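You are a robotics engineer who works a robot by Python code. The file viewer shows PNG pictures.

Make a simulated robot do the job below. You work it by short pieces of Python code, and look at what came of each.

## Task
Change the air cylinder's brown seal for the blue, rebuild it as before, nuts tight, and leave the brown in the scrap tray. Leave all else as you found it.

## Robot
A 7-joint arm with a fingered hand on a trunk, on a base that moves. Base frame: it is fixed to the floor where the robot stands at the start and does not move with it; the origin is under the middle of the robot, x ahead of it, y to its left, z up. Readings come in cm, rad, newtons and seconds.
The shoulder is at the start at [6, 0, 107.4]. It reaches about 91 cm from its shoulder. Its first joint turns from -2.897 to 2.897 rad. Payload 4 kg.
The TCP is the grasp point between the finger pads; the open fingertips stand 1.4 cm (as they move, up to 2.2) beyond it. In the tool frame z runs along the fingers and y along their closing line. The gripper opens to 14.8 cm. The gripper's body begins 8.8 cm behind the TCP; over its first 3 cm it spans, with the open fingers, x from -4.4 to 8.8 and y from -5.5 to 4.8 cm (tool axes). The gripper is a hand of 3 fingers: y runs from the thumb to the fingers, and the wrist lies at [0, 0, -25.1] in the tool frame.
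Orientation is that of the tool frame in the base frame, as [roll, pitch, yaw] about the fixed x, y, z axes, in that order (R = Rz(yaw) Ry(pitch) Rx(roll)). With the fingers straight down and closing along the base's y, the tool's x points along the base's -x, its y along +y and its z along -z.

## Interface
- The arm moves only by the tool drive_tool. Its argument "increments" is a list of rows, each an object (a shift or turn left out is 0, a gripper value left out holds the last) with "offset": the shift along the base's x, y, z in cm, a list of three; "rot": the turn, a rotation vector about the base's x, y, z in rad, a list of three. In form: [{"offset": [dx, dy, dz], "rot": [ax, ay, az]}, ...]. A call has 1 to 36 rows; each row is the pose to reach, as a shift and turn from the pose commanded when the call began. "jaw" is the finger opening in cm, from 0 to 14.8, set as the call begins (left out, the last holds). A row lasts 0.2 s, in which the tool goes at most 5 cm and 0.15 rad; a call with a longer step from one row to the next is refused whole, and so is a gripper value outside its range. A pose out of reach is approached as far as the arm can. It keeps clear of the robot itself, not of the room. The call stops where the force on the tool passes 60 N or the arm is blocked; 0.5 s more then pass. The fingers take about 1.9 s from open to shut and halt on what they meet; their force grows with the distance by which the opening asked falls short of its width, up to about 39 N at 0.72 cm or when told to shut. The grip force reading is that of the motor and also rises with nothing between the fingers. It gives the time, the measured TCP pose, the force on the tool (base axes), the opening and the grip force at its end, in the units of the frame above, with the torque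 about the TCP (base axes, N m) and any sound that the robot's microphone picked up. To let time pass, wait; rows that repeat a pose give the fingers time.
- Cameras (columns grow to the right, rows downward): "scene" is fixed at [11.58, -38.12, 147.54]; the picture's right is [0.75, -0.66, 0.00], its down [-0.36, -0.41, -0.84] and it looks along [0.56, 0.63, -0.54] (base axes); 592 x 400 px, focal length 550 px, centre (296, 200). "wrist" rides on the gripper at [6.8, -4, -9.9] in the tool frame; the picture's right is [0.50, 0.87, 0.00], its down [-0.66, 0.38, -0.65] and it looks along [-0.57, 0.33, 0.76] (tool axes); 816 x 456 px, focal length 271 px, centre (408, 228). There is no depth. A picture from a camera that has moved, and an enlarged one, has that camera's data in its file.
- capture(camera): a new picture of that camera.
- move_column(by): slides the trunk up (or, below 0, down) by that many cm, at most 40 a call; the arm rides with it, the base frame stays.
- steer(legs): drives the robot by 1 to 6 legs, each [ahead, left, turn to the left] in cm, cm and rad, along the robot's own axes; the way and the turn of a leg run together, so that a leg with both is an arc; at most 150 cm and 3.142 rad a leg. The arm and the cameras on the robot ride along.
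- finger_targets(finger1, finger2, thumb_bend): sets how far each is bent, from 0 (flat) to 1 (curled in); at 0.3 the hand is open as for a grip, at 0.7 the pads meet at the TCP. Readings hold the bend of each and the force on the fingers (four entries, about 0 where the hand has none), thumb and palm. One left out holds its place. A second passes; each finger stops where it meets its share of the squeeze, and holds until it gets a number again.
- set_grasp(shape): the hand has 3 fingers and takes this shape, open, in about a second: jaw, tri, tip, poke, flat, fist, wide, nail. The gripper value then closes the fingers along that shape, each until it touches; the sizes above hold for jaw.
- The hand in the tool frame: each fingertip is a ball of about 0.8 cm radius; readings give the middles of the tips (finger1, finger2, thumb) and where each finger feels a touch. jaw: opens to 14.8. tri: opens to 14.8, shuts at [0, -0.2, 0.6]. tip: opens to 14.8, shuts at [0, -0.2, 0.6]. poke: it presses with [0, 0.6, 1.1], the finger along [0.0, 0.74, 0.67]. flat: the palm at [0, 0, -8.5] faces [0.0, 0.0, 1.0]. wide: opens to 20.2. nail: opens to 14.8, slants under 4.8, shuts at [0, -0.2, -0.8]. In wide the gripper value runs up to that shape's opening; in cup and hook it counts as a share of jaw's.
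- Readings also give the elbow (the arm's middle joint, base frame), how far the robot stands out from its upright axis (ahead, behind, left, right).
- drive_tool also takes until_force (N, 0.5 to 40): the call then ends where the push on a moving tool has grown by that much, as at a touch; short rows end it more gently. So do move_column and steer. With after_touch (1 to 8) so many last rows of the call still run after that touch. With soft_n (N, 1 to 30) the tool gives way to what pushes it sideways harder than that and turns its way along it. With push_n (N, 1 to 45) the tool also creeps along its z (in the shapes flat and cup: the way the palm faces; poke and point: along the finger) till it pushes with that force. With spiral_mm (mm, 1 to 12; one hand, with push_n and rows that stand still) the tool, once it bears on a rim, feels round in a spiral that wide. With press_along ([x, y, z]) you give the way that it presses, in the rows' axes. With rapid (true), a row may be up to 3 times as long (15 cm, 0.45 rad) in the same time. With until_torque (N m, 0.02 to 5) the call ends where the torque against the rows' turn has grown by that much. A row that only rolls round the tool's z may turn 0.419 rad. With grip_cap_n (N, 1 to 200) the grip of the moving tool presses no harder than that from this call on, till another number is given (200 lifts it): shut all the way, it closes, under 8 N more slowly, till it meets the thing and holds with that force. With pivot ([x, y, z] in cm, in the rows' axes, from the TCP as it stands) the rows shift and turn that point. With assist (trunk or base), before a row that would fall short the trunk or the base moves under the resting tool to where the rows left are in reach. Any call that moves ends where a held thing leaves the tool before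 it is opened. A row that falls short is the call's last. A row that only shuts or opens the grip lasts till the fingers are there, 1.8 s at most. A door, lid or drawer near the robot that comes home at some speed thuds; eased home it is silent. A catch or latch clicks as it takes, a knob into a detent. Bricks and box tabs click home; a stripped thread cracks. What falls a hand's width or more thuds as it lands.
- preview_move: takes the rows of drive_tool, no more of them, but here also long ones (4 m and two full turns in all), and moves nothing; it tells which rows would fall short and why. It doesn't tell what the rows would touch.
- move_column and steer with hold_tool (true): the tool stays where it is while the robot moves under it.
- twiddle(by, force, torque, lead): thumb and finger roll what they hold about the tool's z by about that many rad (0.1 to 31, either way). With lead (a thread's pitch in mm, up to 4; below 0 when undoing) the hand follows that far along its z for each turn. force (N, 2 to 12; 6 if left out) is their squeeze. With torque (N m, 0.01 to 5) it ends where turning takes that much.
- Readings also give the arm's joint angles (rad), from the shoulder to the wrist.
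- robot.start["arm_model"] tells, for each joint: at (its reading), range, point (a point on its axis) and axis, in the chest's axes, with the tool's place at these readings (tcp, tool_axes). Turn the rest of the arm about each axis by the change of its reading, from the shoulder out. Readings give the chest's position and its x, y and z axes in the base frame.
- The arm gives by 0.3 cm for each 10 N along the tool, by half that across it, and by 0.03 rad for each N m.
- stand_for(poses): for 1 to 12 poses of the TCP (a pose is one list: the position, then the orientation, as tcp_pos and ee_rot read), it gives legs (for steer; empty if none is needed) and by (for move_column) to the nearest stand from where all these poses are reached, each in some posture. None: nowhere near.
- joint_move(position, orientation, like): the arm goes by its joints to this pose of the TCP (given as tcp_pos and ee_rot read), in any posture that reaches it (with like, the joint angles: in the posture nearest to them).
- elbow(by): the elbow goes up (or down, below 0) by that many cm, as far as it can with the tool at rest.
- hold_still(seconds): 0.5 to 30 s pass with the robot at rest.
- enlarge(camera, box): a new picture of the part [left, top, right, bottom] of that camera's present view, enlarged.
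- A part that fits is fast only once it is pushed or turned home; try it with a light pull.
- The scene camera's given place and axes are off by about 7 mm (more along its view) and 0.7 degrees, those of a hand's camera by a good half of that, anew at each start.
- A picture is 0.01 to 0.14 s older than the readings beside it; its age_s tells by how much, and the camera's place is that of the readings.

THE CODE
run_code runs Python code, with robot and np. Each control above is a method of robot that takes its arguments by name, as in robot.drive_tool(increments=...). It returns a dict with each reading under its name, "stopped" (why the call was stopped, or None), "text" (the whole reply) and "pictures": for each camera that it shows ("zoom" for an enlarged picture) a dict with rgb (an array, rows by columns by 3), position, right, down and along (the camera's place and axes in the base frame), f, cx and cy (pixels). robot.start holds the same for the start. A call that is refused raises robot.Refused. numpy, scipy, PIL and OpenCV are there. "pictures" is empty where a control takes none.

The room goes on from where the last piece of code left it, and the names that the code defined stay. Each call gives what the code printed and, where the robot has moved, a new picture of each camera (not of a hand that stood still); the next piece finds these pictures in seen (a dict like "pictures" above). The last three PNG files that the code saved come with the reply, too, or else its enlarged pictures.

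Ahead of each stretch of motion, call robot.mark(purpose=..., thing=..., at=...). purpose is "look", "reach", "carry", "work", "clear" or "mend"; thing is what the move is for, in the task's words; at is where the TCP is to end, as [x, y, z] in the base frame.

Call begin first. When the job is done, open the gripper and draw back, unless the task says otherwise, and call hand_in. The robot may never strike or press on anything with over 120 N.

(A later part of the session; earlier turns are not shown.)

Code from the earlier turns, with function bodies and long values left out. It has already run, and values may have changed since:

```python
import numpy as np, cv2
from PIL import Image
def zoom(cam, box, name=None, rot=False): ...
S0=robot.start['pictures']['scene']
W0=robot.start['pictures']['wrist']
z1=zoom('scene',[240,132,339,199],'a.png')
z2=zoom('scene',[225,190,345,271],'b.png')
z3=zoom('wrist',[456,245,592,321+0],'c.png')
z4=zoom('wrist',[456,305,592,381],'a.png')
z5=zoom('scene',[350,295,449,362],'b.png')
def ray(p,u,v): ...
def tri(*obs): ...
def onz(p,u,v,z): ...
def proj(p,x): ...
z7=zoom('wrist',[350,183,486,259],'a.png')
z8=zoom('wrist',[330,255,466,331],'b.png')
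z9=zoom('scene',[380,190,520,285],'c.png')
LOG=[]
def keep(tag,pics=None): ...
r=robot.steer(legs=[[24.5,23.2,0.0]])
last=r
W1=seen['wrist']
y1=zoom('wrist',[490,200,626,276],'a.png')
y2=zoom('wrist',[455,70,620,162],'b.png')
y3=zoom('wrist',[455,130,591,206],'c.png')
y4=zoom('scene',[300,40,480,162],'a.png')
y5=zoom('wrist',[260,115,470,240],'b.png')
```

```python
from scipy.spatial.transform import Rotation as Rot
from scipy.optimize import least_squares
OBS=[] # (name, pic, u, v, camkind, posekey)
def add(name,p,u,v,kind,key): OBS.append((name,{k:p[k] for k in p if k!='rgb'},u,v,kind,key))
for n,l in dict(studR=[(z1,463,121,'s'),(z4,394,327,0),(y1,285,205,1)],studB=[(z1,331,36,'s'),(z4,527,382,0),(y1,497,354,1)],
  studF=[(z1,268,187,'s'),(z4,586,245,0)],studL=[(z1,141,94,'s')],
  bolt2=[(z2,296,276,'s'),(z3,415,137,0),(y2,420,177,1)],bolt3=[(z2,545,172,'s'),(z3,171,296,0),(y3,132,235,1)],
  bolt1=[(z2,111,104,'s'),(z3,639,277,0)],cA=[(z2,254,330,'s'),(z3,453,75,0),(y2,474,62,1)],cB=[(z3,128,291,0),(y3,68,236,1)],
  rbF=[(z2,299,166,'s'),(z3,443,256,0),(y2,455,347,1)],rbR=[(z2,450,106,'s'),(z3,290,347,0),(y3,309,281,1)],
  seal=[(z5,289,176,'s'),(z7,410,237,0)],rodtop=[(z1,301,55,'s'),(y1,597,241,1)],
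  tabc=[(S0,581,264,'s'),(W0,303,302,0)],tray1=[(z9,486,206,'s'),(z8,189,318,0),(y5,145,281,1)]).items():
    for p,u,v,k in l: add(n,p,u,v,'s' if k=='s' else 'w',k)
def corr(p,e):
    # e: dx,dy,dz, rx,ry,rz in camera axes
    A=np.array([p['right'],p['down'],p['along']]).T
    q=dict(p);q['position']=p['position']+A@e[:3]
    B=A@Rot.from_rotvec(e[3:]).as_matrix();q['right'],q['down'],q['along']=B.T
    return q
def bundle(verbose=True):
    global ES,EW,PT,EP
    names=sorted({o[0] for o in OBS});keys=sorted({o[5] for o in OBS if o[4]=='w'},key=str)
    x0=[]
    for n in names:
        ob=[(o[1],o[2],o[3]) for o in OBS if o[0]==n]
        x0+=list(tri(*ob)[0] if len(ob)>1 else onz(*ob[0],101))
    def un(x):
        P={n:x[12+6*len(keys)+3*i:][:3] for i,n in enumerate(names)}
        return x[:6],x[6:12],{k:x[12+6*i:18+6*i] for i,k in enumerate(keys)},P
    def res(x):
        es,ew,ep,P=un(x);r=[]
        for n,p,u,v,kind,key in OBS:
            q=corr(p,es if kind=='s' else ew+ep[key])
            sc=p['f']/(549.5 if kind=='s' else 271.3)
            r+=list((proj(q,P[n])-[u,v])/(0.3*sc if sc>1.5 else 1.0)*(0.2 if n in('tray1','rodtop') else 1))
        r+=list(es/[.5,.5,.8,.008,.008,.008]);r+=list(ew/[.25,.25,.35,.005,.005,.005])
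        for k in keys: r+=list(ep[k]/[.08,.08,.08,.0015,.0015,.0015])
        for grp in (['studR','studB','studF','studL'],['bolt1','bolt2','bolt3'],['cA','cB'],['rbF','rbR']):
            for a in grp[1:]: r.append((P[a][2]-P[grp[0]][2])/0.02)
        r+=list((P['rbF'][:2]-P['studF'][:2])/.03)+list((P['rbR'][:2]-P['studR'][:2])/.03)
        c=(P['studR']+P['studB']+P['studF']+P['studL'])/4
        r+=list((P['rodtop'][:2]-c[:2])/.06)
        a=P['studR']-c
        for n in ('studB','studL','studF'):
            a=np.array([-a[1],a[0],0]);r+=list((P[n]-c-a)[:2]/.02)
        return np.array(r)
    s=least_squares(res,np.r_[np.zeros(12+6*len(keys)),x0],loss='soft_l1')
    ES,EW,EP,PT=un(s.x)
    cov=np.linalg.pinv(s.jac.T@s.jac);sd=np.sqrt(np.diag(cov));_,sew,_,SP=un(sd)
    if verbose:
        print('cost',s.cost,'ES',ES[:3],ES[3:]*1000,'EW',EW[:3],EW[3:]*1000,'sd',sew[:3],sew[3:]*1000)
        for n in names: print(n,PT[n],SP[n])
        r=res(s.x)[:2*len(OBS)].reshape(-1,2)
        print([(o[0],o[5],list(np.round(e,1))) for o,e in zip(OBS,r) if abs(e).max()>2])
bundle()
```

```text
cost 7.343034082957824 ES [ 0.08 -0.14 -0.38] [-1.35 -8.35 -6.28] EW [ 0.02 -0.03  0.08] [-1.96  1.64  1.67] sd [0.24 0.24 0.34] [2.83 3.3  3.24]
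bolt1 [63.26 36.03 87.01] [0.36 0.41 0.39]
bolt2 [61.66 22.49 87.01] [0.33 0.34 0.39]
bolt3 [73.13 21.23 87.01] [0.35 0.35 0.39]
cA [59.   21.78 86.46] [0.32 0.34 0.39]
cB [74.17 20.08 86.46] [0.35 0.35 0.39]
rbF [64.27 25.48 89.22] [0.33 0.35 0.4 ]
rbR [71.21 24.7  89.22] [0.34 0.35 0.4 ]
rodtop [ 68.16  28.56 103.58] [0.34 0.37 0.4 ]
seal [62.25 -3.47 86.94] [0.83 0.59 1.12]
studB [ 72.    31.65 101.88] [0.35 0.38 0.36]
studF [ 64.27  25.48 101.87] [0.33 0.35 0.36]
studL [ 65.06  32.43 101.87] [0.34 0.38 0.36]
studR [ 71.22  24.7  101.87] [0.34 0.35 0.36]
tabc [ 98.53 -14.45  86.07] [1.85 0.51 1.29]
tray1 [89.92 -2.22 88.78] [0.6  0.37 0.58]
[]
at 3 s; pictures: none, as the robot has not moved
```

```python
def cs(p): return corr(p,ES)
def cw(p,key=None): return corr(p,EW+(EP[key] if key in EP else 0))
def circ(c,r,z,n=48):
    t=np.linspace(0,2*np.pi,n+1);return np.c_[c[0]+r*np.cos(t),c[1]+r*np.sin(t),np.full(n+1,z)]
def draw(p,q,curves,name,sc=2,col=(255,0,255)):
    im=cv2.resize(np.ascontiguousarray(p['rgb']),None,fx=sc,fy=sc,interpolation=cv2.INTER_CUBIC)
    for cv in curves:
        pts=np.array([(proj(q,x)+0.0)*sc for x in cv])
        cv2.polylines(im,[np.round(pts*8).astype(np.int32)],False,col,1,cv2.LINE_AA,3)
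    Image.fromarray(im).save(name)
def zat(q,xy,u,v):
    o,d=ray(q,u,v);t=((np.array(xy[:2])-o[:2])@d[:2])/(d[:2]@d[:2]);x=o+t*d
    return round(x[2],2), round(float(np.linalg.norm(x[:2]-np.array(xy[:2]))),2)
C=np.mean([PT[n] for n in('studR','studB','studF','studL')],0)[:2]
d=PT['studR']-PT['studF'];TH=np.arctan2(d[1],d[0]);print(C,TH,np.linalg.norm(d))
def loc(a,b): return C+a*np.array([np.cos(TH),np.sin(TH)])+b*np.array([-np.sin(TH),np.cos(TH)])
q=cs(z1)
print('nut top',zat(q,PT['studF'],269,203),'nut r',zat(q,PT['studF'],223,205),zat(q,PT['studF'],315,205))
print('boss top',zat(q,C,301,119),zat(q,C,249,125),zat(q,C,354,125),'rod',zat(q,C,278,90),zat(q,C,324,90))
print('tube',zat(q,C,211,370),zat(q,C,394,370),'tie',zat(q,PT['studF'],260,370),zat(q,PT['studF'],281,370))
def sq(h,z,rc=0.8):
    pts=[]
    for k,(a,b) in enumerate([(1,1),(-1,1),(-1,-1),(1,-1)]):
        for t in np.linspace(k*np.pi/2,(k+1)*np.pi/2,6):
            pts.append([*loc(a*(h-rc)+rc*np.cos(t),b*(h-rc)+rc*np.sin(t)),z])
    return np.array(pts+[pts[0]])
cv=[sq(4.5,99.9),sq(4.5,98.1),circ(PT['studF'],1.2,101.4),circ(PT['studF'],1.2,100.4),circ(C,1.45,101.3),circ(C,1.45,99.9),circ(C,.6,103.5)]
draw(z1,q,cv,'a.png')
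draw(z2,cs(z2),[sq(4.5,89.2),sq(4.5,86.46),circ(C,2.6,89.2)],'b.png')
draw(y1,cw(y1,1),cv+[circ(PT['studR'],1.2,101.4),circ(PT['studR'],1.2,100.4)],'c.png',1.5)
```

```text
[68.14 28.56] -0.11189933649052274 6.985433839134133
nut top (np.float64(101.34), 0.02) nut r (np.float64(101.3), 1.31) (np.float64(101.27), 1.35)
boss top (np.float64(101.51), 0.0) (np.float64(101.33), 1.57) (np.float64(101.31), 1.6) rod (np.float64(102.49), 0.68) (np.float64(102.49), 0.69)
tube (np.float64(92.65), 2.88) (np.float64(92.61), 2.89) tie (np.float64(95.64), 0.31) (np.float64(95.63), 0.32)
at 3 s; pictures: a.png, b.png, c.png
```

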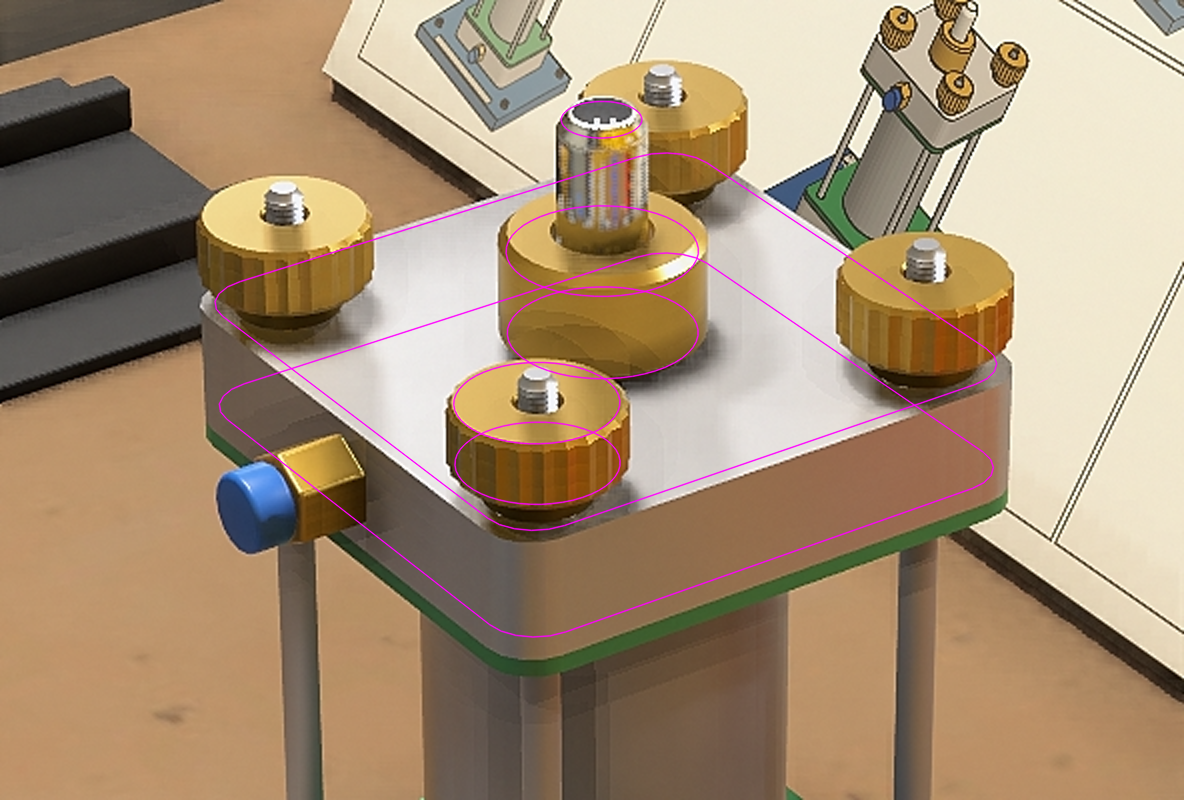

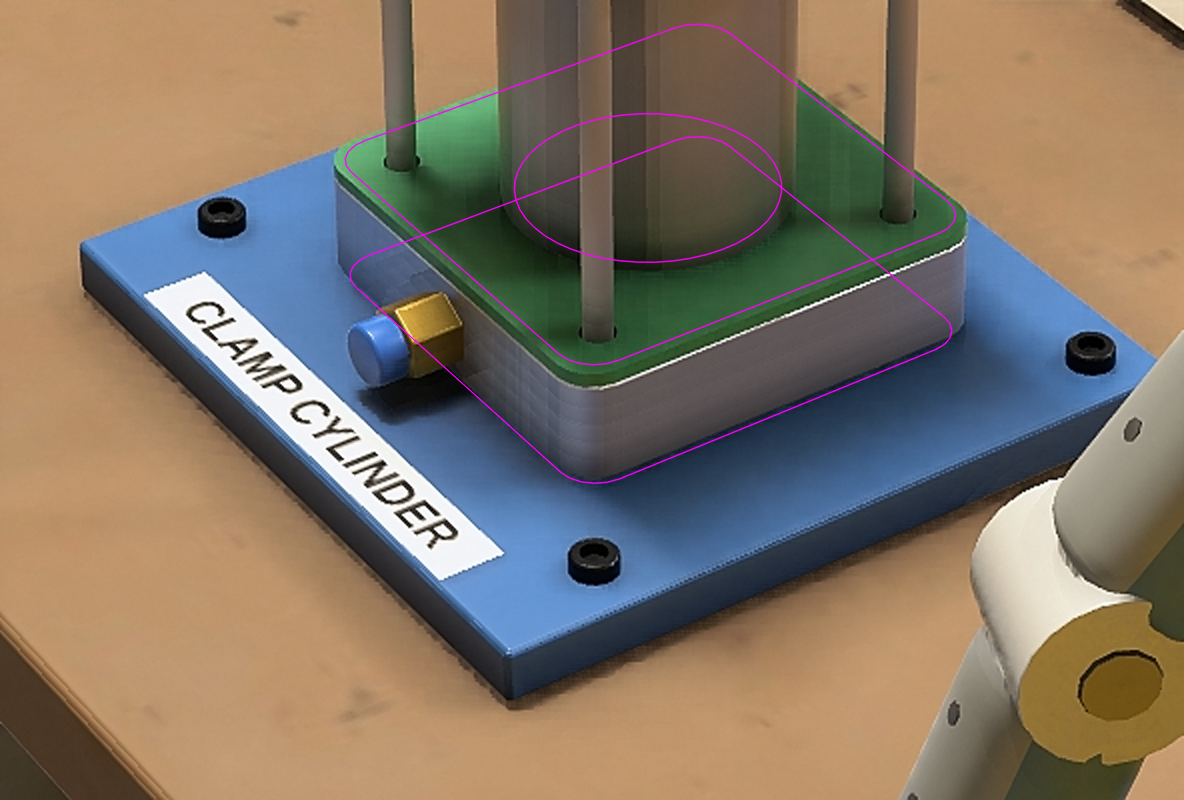

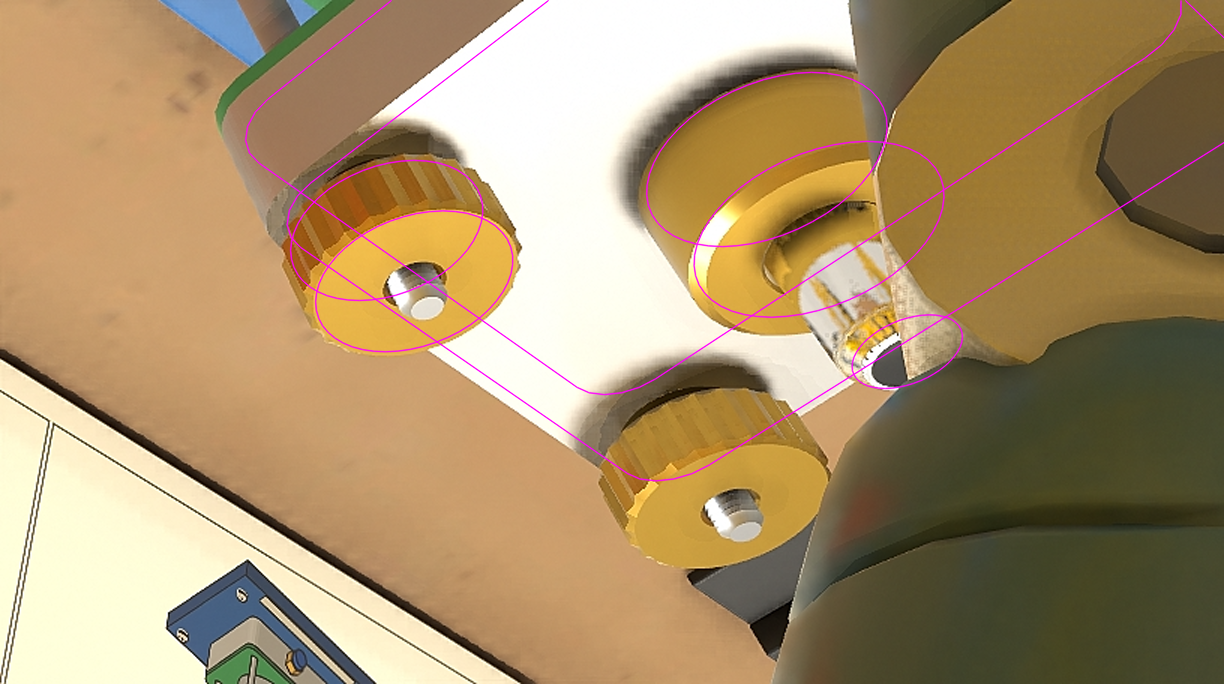

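```python
def Rdown(psi_deg): return Rot.from_euler('xyz',[np.pi,0,np.radians(psi_deg)])
class St: pass
G=St();G.p=np.array([67.34,5.60,114.72]);G.R=Rdown(179.8);G.n=2;G.nr=6;G.last=last
def show(r,extra=()):
    ks=['time','stopped','tcp_pos','ee_rot','ft_force','torque','finger_gap','finger_force','finger forces','fingertips','joint angles']+list(extra)
    print(' | '.join(f"{k}={r.get(k)}" for k in ks))
    known=set(robot.start.keys())
    for k in r:
        if k not in known: print('   ',k,':',r[k])
def upd(r,free=True,reset=False):
    G.last=r
    p=np.array(r['tcp_pos']);R=Rot.from_euler('xyz',r['ee_rot'])
    if reset: G.p=p;G.n=1
    elif free:
        G.n=min(G.n+1,6);G.p=G.p+(p-G.p)/G.n
    if free and not reset:
        G.nr=min(G.nr+1,10);G.R=Rot.from_rotvec((R*G.R.inv()).as_rotvec()/G.nr)*G.R
def path(wps,R1=None,v=14.0,w=0.55,blend=3.0,nmin=2,rspan=(0,1),p0=None,R0=None):
    p0=G.p if p0 is None else p0;R0=G.R if R0 is None else R0
    P=[p0]+[np.array(x,float) for x in wps];pts=[P[0]]
    for i in range(1,len(P)-1):
        a=P[i-1]-P[i];b=P[i+1]-P[i];la=np.linalg.norm(a);lb=np.linalg.norm(b)
        if la<1e-6 or lb<1e-6: continue
        bl=blend[i-1] if hasattr(blend,'__len__') else blend
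        A=P[i]+a/la*min(bl,la/2);B=P[i]+b/lb*min(bl,lb/2)
        for t in np.linspace(0,1,9): pts.append((1-t)**2*A+2*t*(1-t)*P[i]+t*t*B)
    pts.append(P[-1]);pts=np.array(pts)
    s=np.r_[0,np.cumsum(np.linalg.norm(np.diff(pts,axis=0),axis=1))];L=s[-1]
    rv=np.zeros(3) if R1 is None else (R1*R0.inv()).as_rotvec()
    n=int(max(nmin,np.ceil(L/v/0.2),np.ceil(np.linalg.norm(rv)/w/0.2)))
    while True:
        t=np.arange(0,n+1)/n;u=0.35*t+0.65*(3*t**2-2*t**3)
        X=np.array([np.interp(u*L,s,pts[:,k]) for k in range(3)]).T-p0
        ur=np.clip((u-rspan[0])/(rspan[1]-rspan[0]),0,1)
        if (np.linalg.norm(np.diff(X,axis=0),axis=1).max()<4.8 and np.diff(ur).max()*np.linalg.norm(rv)<0.145) or n>=36: break
        n+=1
    return [dict(offset=[float(a) for a in X[i]],rot=[float(a) for a in rv*ur[i]]) for i in range(1,n+1)]
def drive(rows,free=True,quiet=False,**kw):
    r=robot.drive_tool(increments=rows,**kw)
    if r['stopped'] or any(k in kw for k in('push_n','soft_n')):
        upd(r,reset=True)
        if np.linalg.norm(rows[-1].get('rot',[0,0,0]))>0.02:
            G.R=Rot.from_euler('xyz',r['ee_rot']);G.nr=1
    else:
        G.p=G.p+np.array(rows[-1].get('offset',[0,0,0]));G.R=Rot.from_rotvec(rows[-1].get('rot',[0,0,0]))*G.R;upd(r,free)
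    if not quiet: show(r);print('    cmd',G.p,np.degrees(G.R.as_euler('xyz')))
    return r
def go(wps,psi=None,R=None,v=14.0,w=0.55,blend=3.0,nmin=2,rspan=(0,1),free=True,quiet=False,**kw):
    if psi is not None: R=Rdown(psi)
    return drive(path(wps,R,v,w,blend,nmin,rspan),free,quiet,**kw)
def still(n=1,**kw): return drive([dict(offset=[0,0,0])]*n,**kw)
THd=np.degrees(TH)
NUT={'R':('studR',225+THd),'B':('studB',195+THd),'L':('studL',165+THd),'F':('studF',135+THd)}
tg=[*PT['studR'][:2],107.0]
print(robot.preview_move(increments=path([[70,20,112],tg],Rdown(NUT['R'][1])))['text'])
robot.mark(purpose='reach',thing='nut',at=[*PT['studR'][:2],102.2])
r=robot.set_grasp(shape='tip');show(r);upd(r)
r=go([[70.6,22,112],tg],psi=NUT['R'][1],jaw=4.4,blend=5,v=12)
```

```text
every row is in reach
fingertips at the last pose, as now bent (base frame): [[63.1, 23.5, 106.4], [74.2, 32.3, 106.4], [76.3, 18.3, 106.4]]
time=3.4 | stopped=None | tcp_pos=[67.24, 5.54, 114.77] | ee_rot=[3.141, -0.002, 3.136] | ft_force=[-0.5, 0.5, 0.1] | torque=[0.01, 0.0, -0.05] | finger_gap=14.78 | finger_force=0.0 | finger forces=[0.0, 0.0, 0.0, 0.0, 0.0, 0.1] | fingertips=[[7.08, 4.08, 0.6], [-7.09, 4.06, 0.58], [0.0, -8.12, 0.59]] | joint angles=[0.232, 0.131, -0.223, 1.569, 0.03, 1.445, -2.028]
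time=5.9 | stopped=None | tcp_pos=[71.07, 24.64, 106.92] | ee_rot=[-3.14, -0.003, -2.47] | ft_force=[-0.9, 1.1, 0.2] | torque=[0.01, -0.02, 0.04] | finger_gap=3.93 | finger_force=0.1 | finger forces=[0.0, 0.0, 0.1, 0.0, 0.1, 0.1] | fingertips=[[2.05, 1.09, 0.49], [-2.02, 1.1, 0.53], [-0.04, -2.71, 0.44]] | joint angles=[-0.023, 0.162, 0.035, 1.772, -0.009, 1.21, -2.187]
    joints allow a turn about the tool's z of : [5.236, -0.873]
    cmd [ 71.18  24.69 106.98] [-179.99   -0.02 -141.42]
at 6 s; pictures: scene, wrist
```

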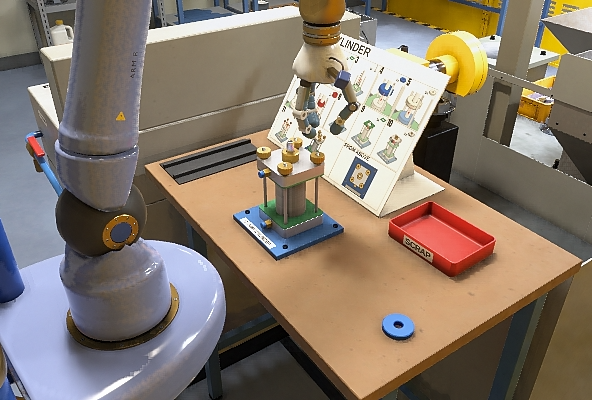

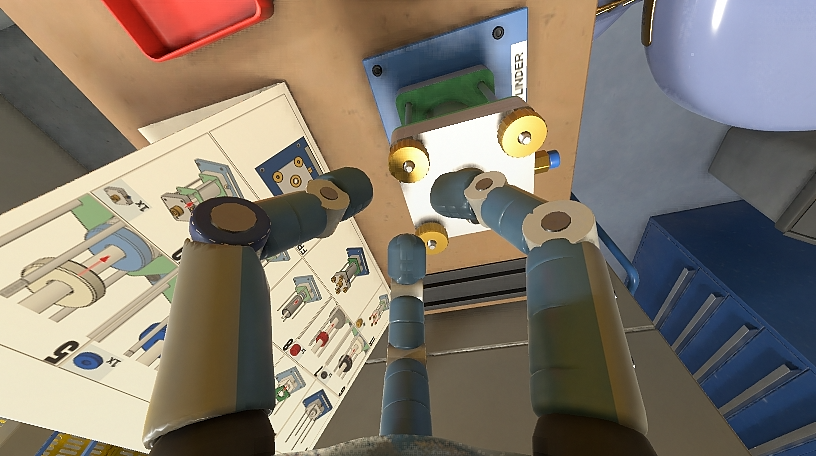

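```python
W2=seen['wrist'];keep('p2')
x1=zoom('wrist',[380,100,560,201],'a.png')
x2=zoom('wrist',[360,10,540,111],'b.png')
x3=zoom('scene',[250,60,400,180],'c.png')
x4=zoom('wrist',[350,200,486,276])
print({k:v for k,v in x1.items() if k!='rgb'})
print(proj(cw(x1),PT['studR']),proj(cw(x1),PT['studF']),proj(cw(x4),PT['studB']),proj(cw(x2),PT['bolt2']),proj(cw(x2),PT['bolt3']))
```

```text
{'position': array([ 68.22,  17.19, 116.83]), 'right': array([-0.93,  0.37, -0.  ]), 'down': array([0.28, 0.71, 0.65]), 'along': array([ 0.24,  0.61, -0.76]), 'f': 1224.8, 'cx': 128.1, 'cy': 577.9, 'age_s': 0.028}
[122.77 310.23] [660.33 178.15] [484.47 284.16] [622.23  94.28] [ 70.42 270.73]
at 6 s; pictures: a.png, b.png, c.png
```

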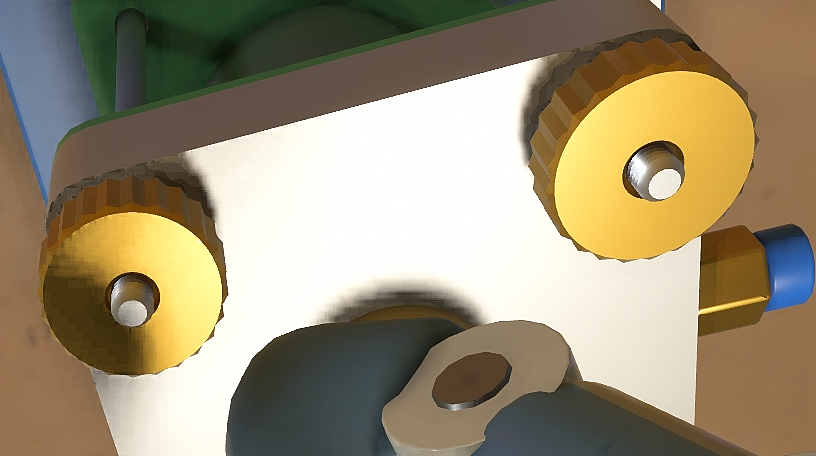

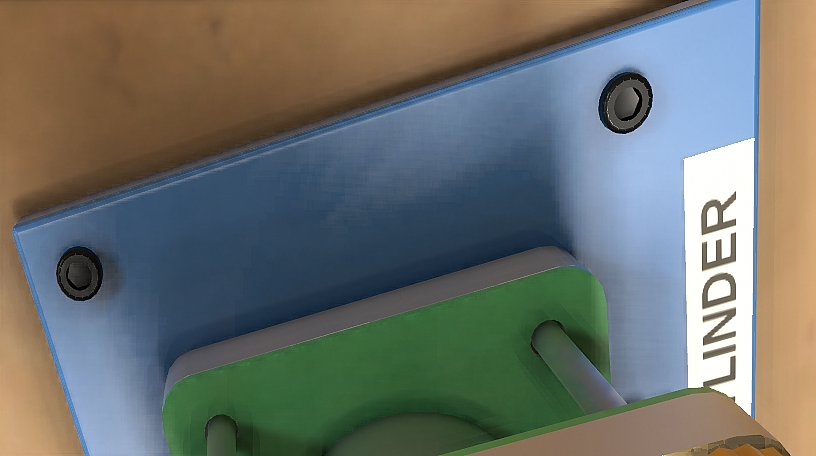

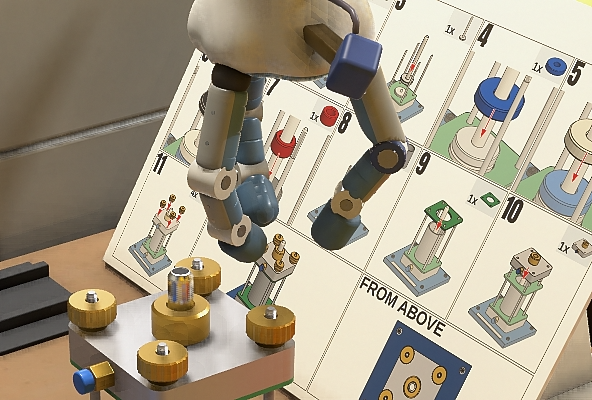

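```python
for n,p,u,v in [('studR',x1,131,313),('studF',x1,665,184),('bolt2',x2,628,103),('bolt3',x2,79,275),('cB',x2,17,233),('rbF',x2,549,338),('rbR',x2,222,432)]: add(n,p,u,v,'w',2)
bundle()
Image.fromarray(x4['rgb']).save('a.png')
r=robot.capture(camera='wrist');show(r) if 'tcp_pos' in r else print(r['text'])
```

```text
cost 9.80200309173561 ES [ 0.   -0.11 -0.61] [-2.76 -8.93 -6.54] EW [ 0.07 -0.09 -0.02] [0.08 1.26 0.08] sd [0.2  0.22 0.27] [1.84 2.67 2.8 ]
bolt1 [63.07 36.04 86.86] [0.22 0.23 0.34]
bolt2 [61.49 22.5  86.85] [0.19 0.19 0.34]
bolt3 [72.97 21.22 86.86] [0.23 0.21 0.34]
cA [58.81 21.77 86.32] [0.19 0.19 0.34]
cB [73.97 20.08 86.33] [0.23 0.21 0.34]
rbF [64.11 25.5  89.05] [0.2  0.19 0.34]
rbR [71.06 24.73 89.05] [0.22 0.2  0.34]
rodtop [ 68.01  28.59 103.46] [0.22 0.21 0.37]
seal [62.3  -3.39 86.57] [0.78 0.54 1.06]
studB [ 71.86  31.69 101.75] [0.22 0.22 0.32]
studF [ 64.11  25.51 101.75] [0.2  0.19 0.32]
studL [ 64.9   32.47 101.75] [0.2  0.21 0.32]
studR [ 71.08  24.73 101.75] [0.22 0.2  0.32]
tabc [ 98.58 -14.47  85.85] [1.85 0.47 1.28]
tray1 [89.82 -2.26 88.65] [0.56 0.31 0.56]
[]
taken
at 6 s; pictures: a.png
```

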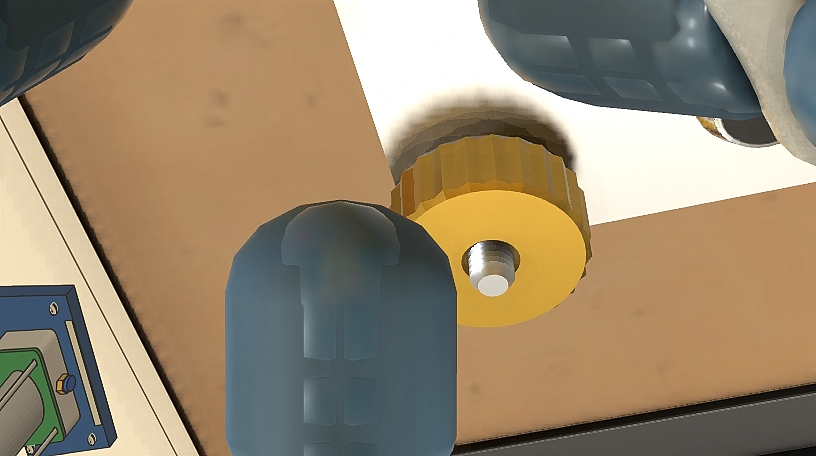

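```python
add('studB',x4,492,285,'w',2);bundle(False)
def tips_world(r=None):
    r=r or G.last
    return [np.array(r['tcp_pos'])+Rot.from_euler('xyz',r['ee_rot']).apply(t) for t in r['fingertips']]
def ball(q,c,rad=0.8):
    d=c-q['position'];d/=np.linalg.norm(d);a=np.cross(d,[0,0,1.]);a/=np.linalg.norm(a);b=np.cross(d,a)
    t=np.linspace(0,2*np.pi,33)[:,None];return c+rad*(a*np.cos(t)+b*np.sin(t))
x5=zoom('wrist',[290,140,530,274])
def toolpts(p,pts):
    # tool-frame points placed by the picture's own nominal camera pose
    A=np.array([p['right'],p['down'],p['along']]).T
    return [p['position']+A@(MA.T@(np.array(t)-MP)) for t in pts]
MP=np.array([6.8,-4.0,-9.9]);R0=Rot.from_euler('xyz',robot.start['ee_rot'])
MA=R0.inv().as_matrix()@np.array([W0['right'],W0['down'],W0['along']]).T
print(MA.T.round(4).tolist())
for p,rr in((W0,robot.start),(W1,last),(W2,G.last)):
    print(Rot.from_euler('xyz',rr['ee_rot']).inv().apply(p['position']-rr['tcp_pos']),np.round((Rot.from_euler('xyz',rr['ee_rot']).inv().as_matrix()@np.array([p['right'],p['down'],p['along']]).T).T,3).tolist())
q=cw(x5);draw(x5,q,[ball(q,t) for t in toolpts(x5,G.last['fingertips'])],'a.png',1.5)
q=cs(x3);draw(x3,q,[ball(q,t) for t in tips_world()],'b.png',2)
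q=cs(y4);draw(y4,q,[ball(q,t) for t in tips_world(last)],'c.png',2)
```

```text
[[0.5009, 0.8655, -0.0006], [-0.6548, 0.3785, -0.6542], [-0.5659, 0.328, 0.7564]]
[ 6.6  -4.1  -9.83] [[0.501, 0.866, -0.001], [-0.655, 0.379, -0.654], [-0.566, 0.328, 0.756]]
[  6.83  -3.87 -10.03] [[0.5, 0.866, 0.002], [-0.654, 0.379, -0.655], [-0.568, 0.327, 0.756]]
[ 6.9  -4.07 -9.88] [[0.499, 0.867, 0.0], [-0.655, 0.378, -0.654], [-0.567, 0.326, 0.756]]
at 6 s; pictures: a.png, b.png, c.png
```

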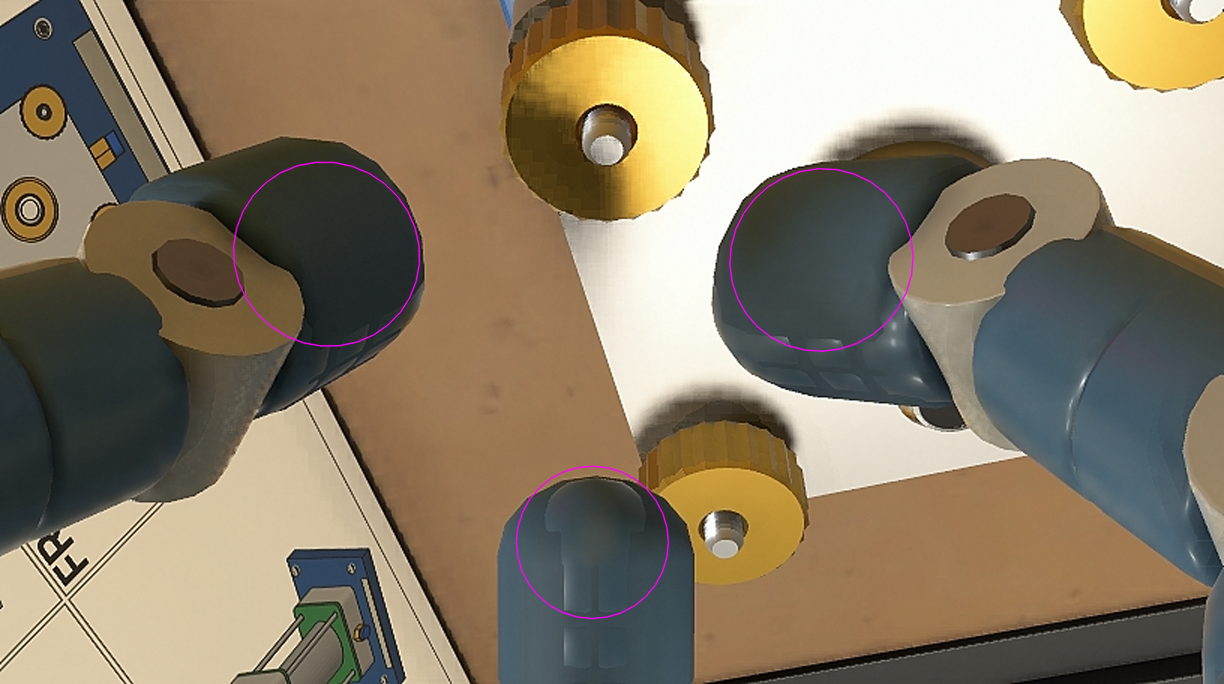

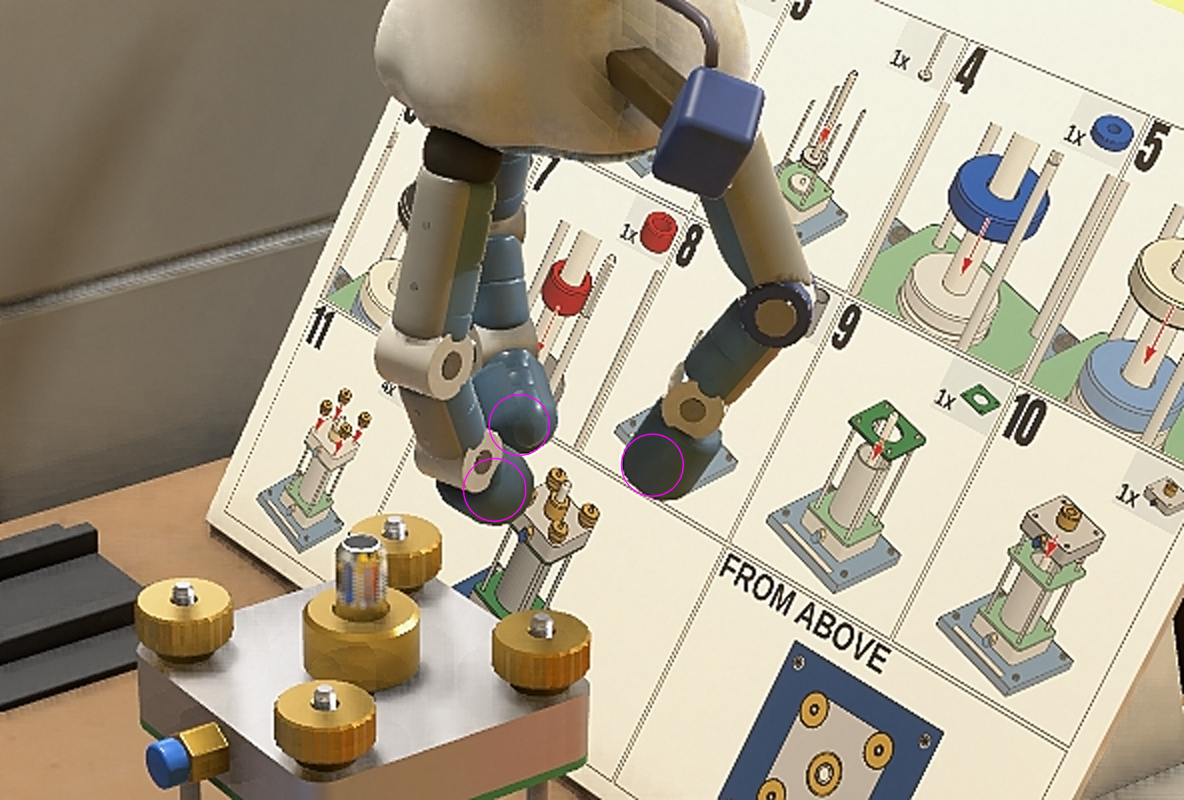

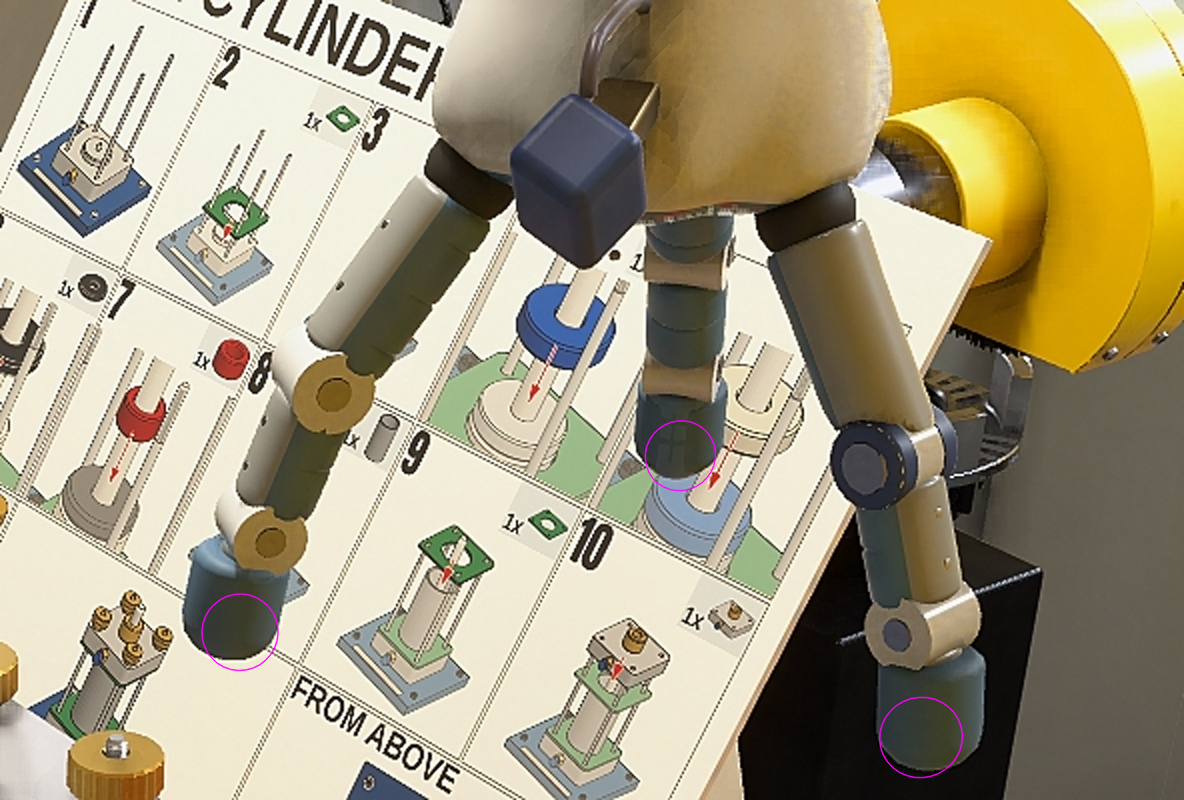

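```python
def setC():
    global C,TH,THd,ZS
    C=np.mean([PT[n] for n in('studR','studB','studF','studL')],0)[:2]
    d=PT['studR']-PT['studF'];TH=np.arctan2(d[1],d[0]);THd=np.degrees(TH);ZS=PT['studR'][2]
setC();print(C,THd,ZS,PT['studR'])
def tcp_for(xy,z,psi,gc=(0,-0.2)):
    o=Rdown(psi).apply([gc[0],gc[1],0]);return np.array([xy[0]-o[0],xy[1]-o[1],z])
def circfit(r=None):
    T=np.array((r or G.last)['fingertips']);A=np.c_[2*T[:,:2],np.ones(3)];s=np.linalg.solve(A,(T[:,:2]**2).sum(1))
    return s[:2],np.sqrt(s[2]+s[:2]@s[:2]),T[:,2].mean()
tg=tcp_for(PT['studR'],ZS-0.4,NUT['R'][1])
r=go([tg],jaw=5.0,v=5,until_force=4)
print(circfit())
x=zoom('wrist',[290,140,530,274],'a.png');x=zoom('scene',[270,110,369,177],'b.png')
```

```text
[67.99 28.6 ] -6.409818863592368 101.75354851546341 [ 71.08  24.73 101.75]
time=8.6 | stopped=None | tcp_pos=[71.07, 24.99, 101.42] | ee_rot=[-3.14, -0.003, -2.47] | ft_force=[-0.1, 0.9, 0.4] | torque=[0.0, 0.01, 0.02] | finger_gap=4.88 | finger_force=0.1 | finger forces=[0.0, 0.1, 0.0, 0.1, 0.0, 0.0] | fingertips=[[2.93, 1.7, 0.64], [-2.91, 1.74, 0.62], [-0.03, -3.29, 0.56]] | joint angles=[-0.026, 0.215, 0.042, 1.88, -0.014, 1.049, -2.173]
    joints allow a turn about the tool's z of : [6.283, -0.873]
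    cmd [ 70.97  24.91 101.37] [-179.98   -0.04 -141.44]
(array([-0.  ,  0.07]), np.float64(3.3560312863776036), np.float64(0.6066666666666667))
at 9 s; pictures: scene, wrist, a.png, b.png
```

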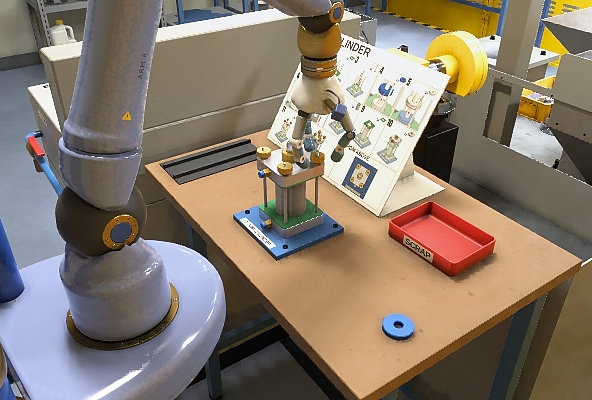

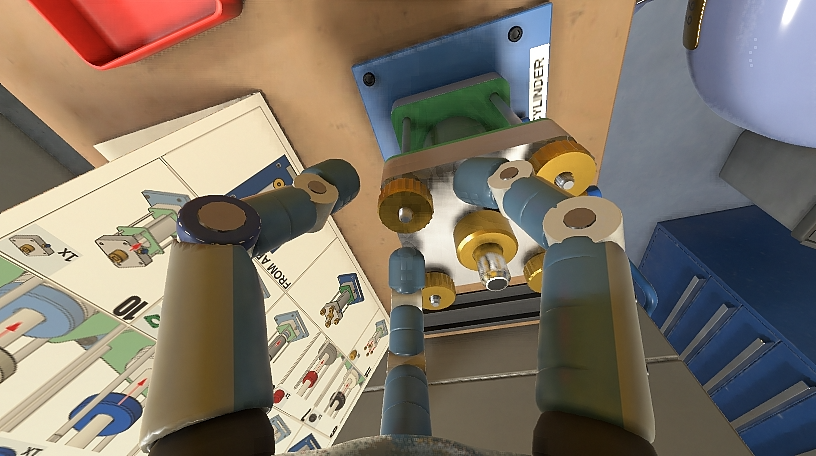

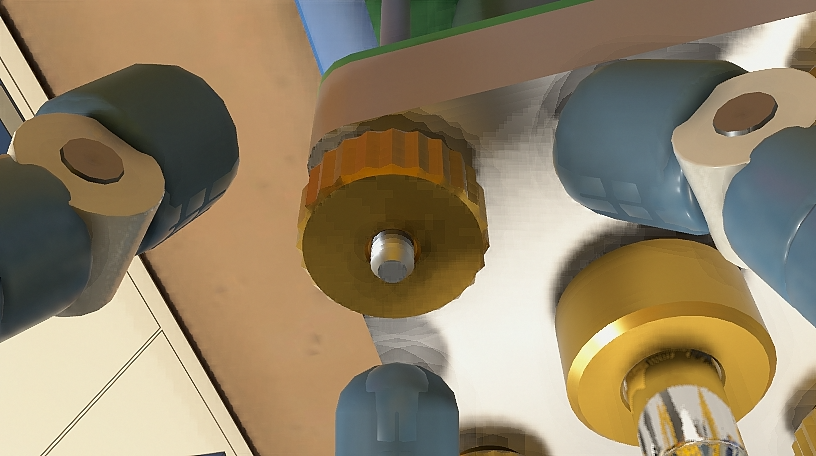

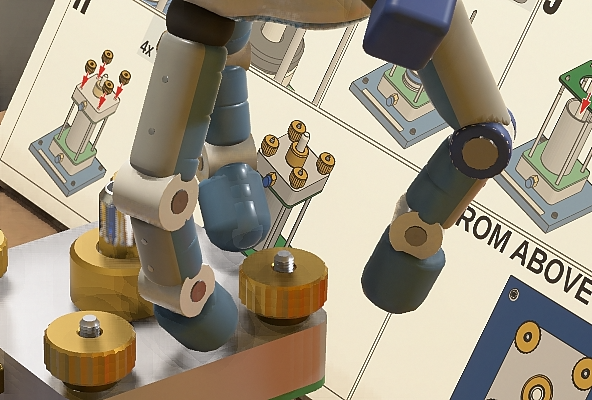

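```python
W3=seen['wrist'];keep('p3')
u1=zoom('wrist',[350,165,486,241],'a.png')
u2=zoom('wrist',[405,250,541,326],'b.png')
u3=zoom('wrist',[480,140,616,216],'c.png')
print(proj(cw(u1),PT['studR']),proj(cw(u2),PT['studB']),proj(cw(u2),PT['rodtop']),proj(cw(u3),PT['studF']))
```

```text
[330.87 342.31] [183.24 338.9 ] [548.98 214.81] [529.94 285.5 ]
at 9 s; pictures: a.png, b.png, c.png
```

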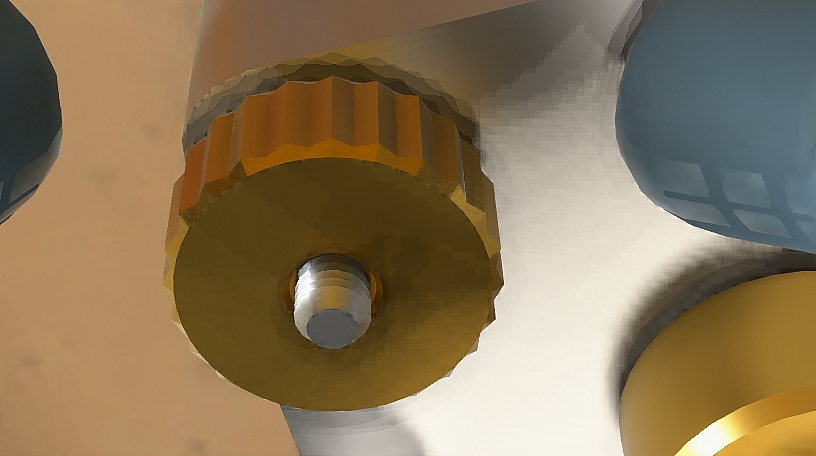

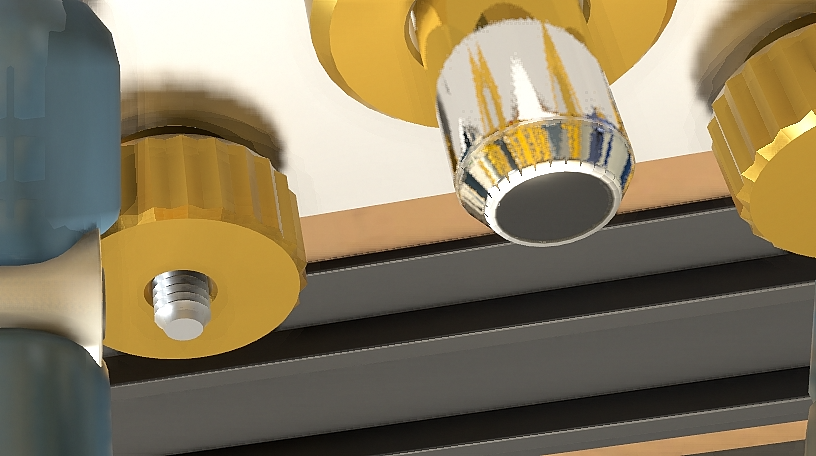

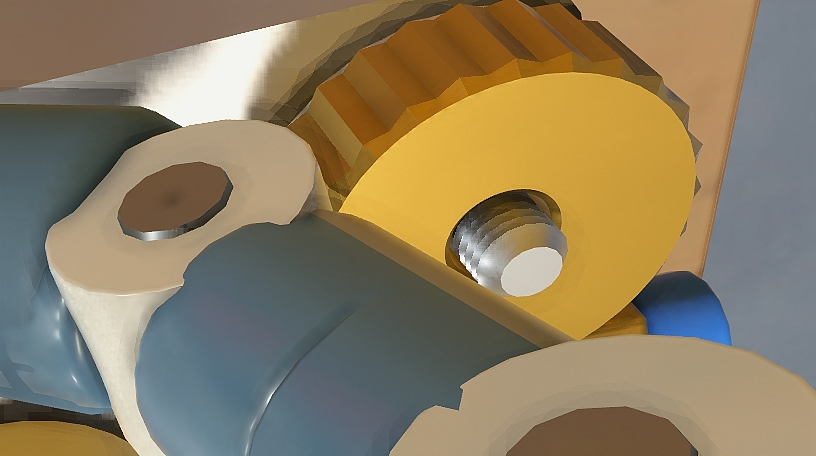

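```python
for n,p,u,v in [('studR',u1,331,328),('studB',u2,182,329),('rodtop',u2,555,206),('studF',u3,531,271)]: add(n,p,u,v,'w',3)
bundle();setC()
def in_tool(p,u,v,ztool=None,zworld=None):
    # point seen at u,v in a wrist picture, in the tool frame (camera mount corrected)
    q=dict(p);q['position']=MP;q['right'],q['down'],q['along']=MA.T
    q=corr(q,EW);return onz(q,u,v,ztool)
MA=np.array([[0.5,0.866,0],[-0.6546,0.378,-0.6547],[-0.567,0.3273,0.7559]]).T
print('stud in tool',in_tool(u1,331,328,-(ZS-G.p[2])), G.R.inv().apply(PT['studR']-G.p))
```

```text
cost 10.47821106968792 ES [ 0.02 -0.11 -0.62] [-3.01 -8.55 -6.4 ] EW [ 0.03 -0.08 -0.  ] [0.44 1.1  0.  ] sd [0.19 0.21 0.27] [1.76 2.59 2.75]
bolt1 [63.1  35.99 86.83] [0.2  0.22 0.33]
bolt2 [61.51 22.46 86.83] [0.18 0.18 0.33]
bolt3 [73.   21.18 86.83] [0.21 0.2  0.33]
cA [58.84 21.73 86.3 ] [0.17 0.18 0.33]
cB [74.   20.03 86.3 ] [0.21 0.2  0.33]
rbF [64.14 25.47 89.02] [0.18 0.18 0.33]
rbR [71.09 24.69 89.02] [0.2  0.19 0.33]
rodtop [ 68.02  28.55 103.48] [0.2  0.2  0.32]
seal [62.38 -3.39 86.47] [0.77 0.54 1.04]
studB [ 71.89  31.65 101.72] [0.2  0.21 0.31]
studF [ 64.15  25.47 101.72] [0.18 0.18 0.31]
studL [ 64.94  32.43 101.72] [0.19 0.2  0.31]
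studR [ 71.1   24.69 101.72] [0.2  0.19 0.31]
tabc [ 98.69 -14.51  85.77] [1.85 0.47 1.28]
tray1 [89.86 -2.3  88.62] [0.55 0.3  0.55]
[]
stud in tool [ 0.13 -0.24 -0.36] [ 0.03 -0.25 -0.36]
at 9 s; pictures: none, as the robot has not moved
```

```python
robot.mark(purpose='work',thing='nut',at=list(G.p))
r=robot.twiddle(by=-12.6,force=8,lead=-1.0)
print(r['text']);upd(r,reset=True);print(circfit())
u4=zoom('wrist',[350,165,486,241],'a.png');x=zoom('scene',[270,110,369,177],'b.png')
```

```text
time: 73.5
tcp_pos: [70.99, 24.8, 101.42]
ee_rot: [-3.141, -0.012, -1.952]
ft_force: [1.1, -0.4, 0.8]
mean force: [-0.03, 0.1, -0.13]
torque: [0.02, 0.03, 0.01]
finger_gap: 3.01
finger_force: 0.0
shape: tip
bend: [0.61, 0.62, 0.62]
finger forces: [0.1, 0.0, 0.0, 0.0, 0.1, 0.0]
fingertips: [[2.13, 1.18, 0.61], [-1.96, 1.16, 0.6], [0.01, -2.45, 0.57]]
joint angles: [0.126, 0.22, 0.216, 1.878, -0.066, 1.056, -2.651]
elbow: [41.19, 22.02, 139.51]
trunk travel left (down, up): [-50.9, 8.1]
robot x, y, heading: [24.73, 22.63, -0.002]
stands out: [52.9, 30.8, 32.9, 28.8]
chest position: [24.57, 22.68, 107.47]
chest axes: [[1.0, -0.0057, -0.0001], [0.0057, 1.0, -0.0001], [0.0001, 0.0001, 1.0]]
fingers rolled: -6.423
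strokes: 7
(array([ 0.09, -0.06]), np.float64(2.388114809348283), np.float64(0.5933333333333333))
at 74 s; pictures: scene, wrist, a.png, b.png
```

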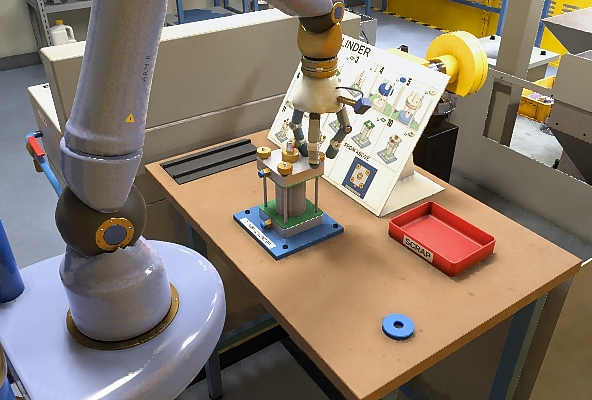

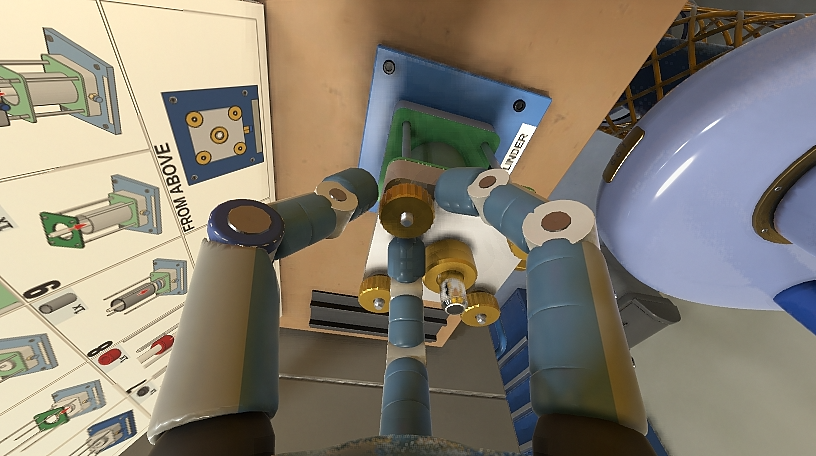

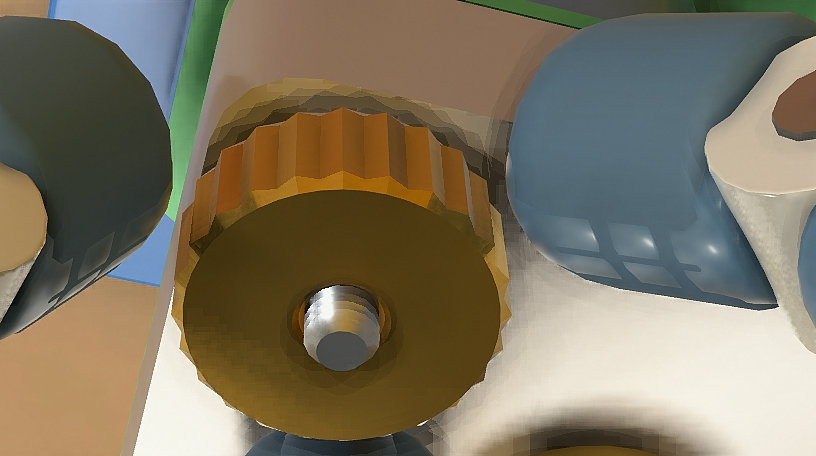

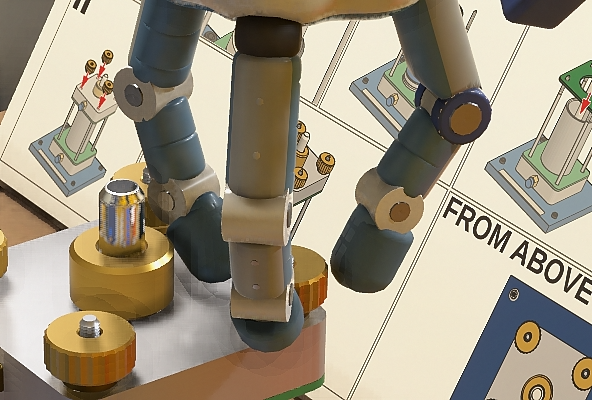

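```python
import time
print({k:v for k,v in r.items() if k not in('pictures','text')})
for rows in ([dict(jaw=2.0),dict(rot=[0,0,-0.4]),dict(rot=[0,0,-0.4],jaw=3.2)],):
    try: print(robot.preview_move(increments=rows)['text'])
    except Exception as e: print('ERR',e)
print([m for m in dir(robot) if not m.startswith('_')])
```

```text
{'stopped': None, 'time': 73.5, 'tcp_pos': [70.99, 24.8, 101.42], 'ee_rot': [-3.141, -0.012, -1.952], 'ft_force': [1.1, -0.4, 0.8], 'mean force': [-0.03, 0.1, -0.13], 'torque': [0.02, 0.03, 0.01], 'finger_gap': 3.01, 'finger_force': 0.0, 'shape': 'tip', 'bend': [0.61, 0.62, 0.62], 'finger forces': [0.1, 0.0, 0.0, 0.0, 0.1, 0.0], 'fingertips': [[2.13, 1.18, 0.61], [-1.96, 1.16, 0.6], [0.01, -2.45, 0.57]], 'joint angles': [0.126, 0.22, 0.216, 1.878, -0.066, 1.056, -2.651], 'elbow': [41.19, 22.02, 139.51], 'trunk travel left (down, up)': [-50.9, 8.1], 'robot x, y, heading': [24.73, 22.63, -0.002], 'stands out': [52.9, 30.8, 32.9, 28.8], 'chest position': [24.57, 22.68, 107.47], 'chest axes': [[1.0, -0.0057, -0.0001], [0.0057, 1.0, -0.0001], [0.0001, 0.0001, 1.0]], 'fingers rolled': -6.423, 'strokes': 7}
ERR a row must be an object with the names that the interface gives
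['Refused', 'start']
at 74 s; pictures: none, as the robot has not moved
```

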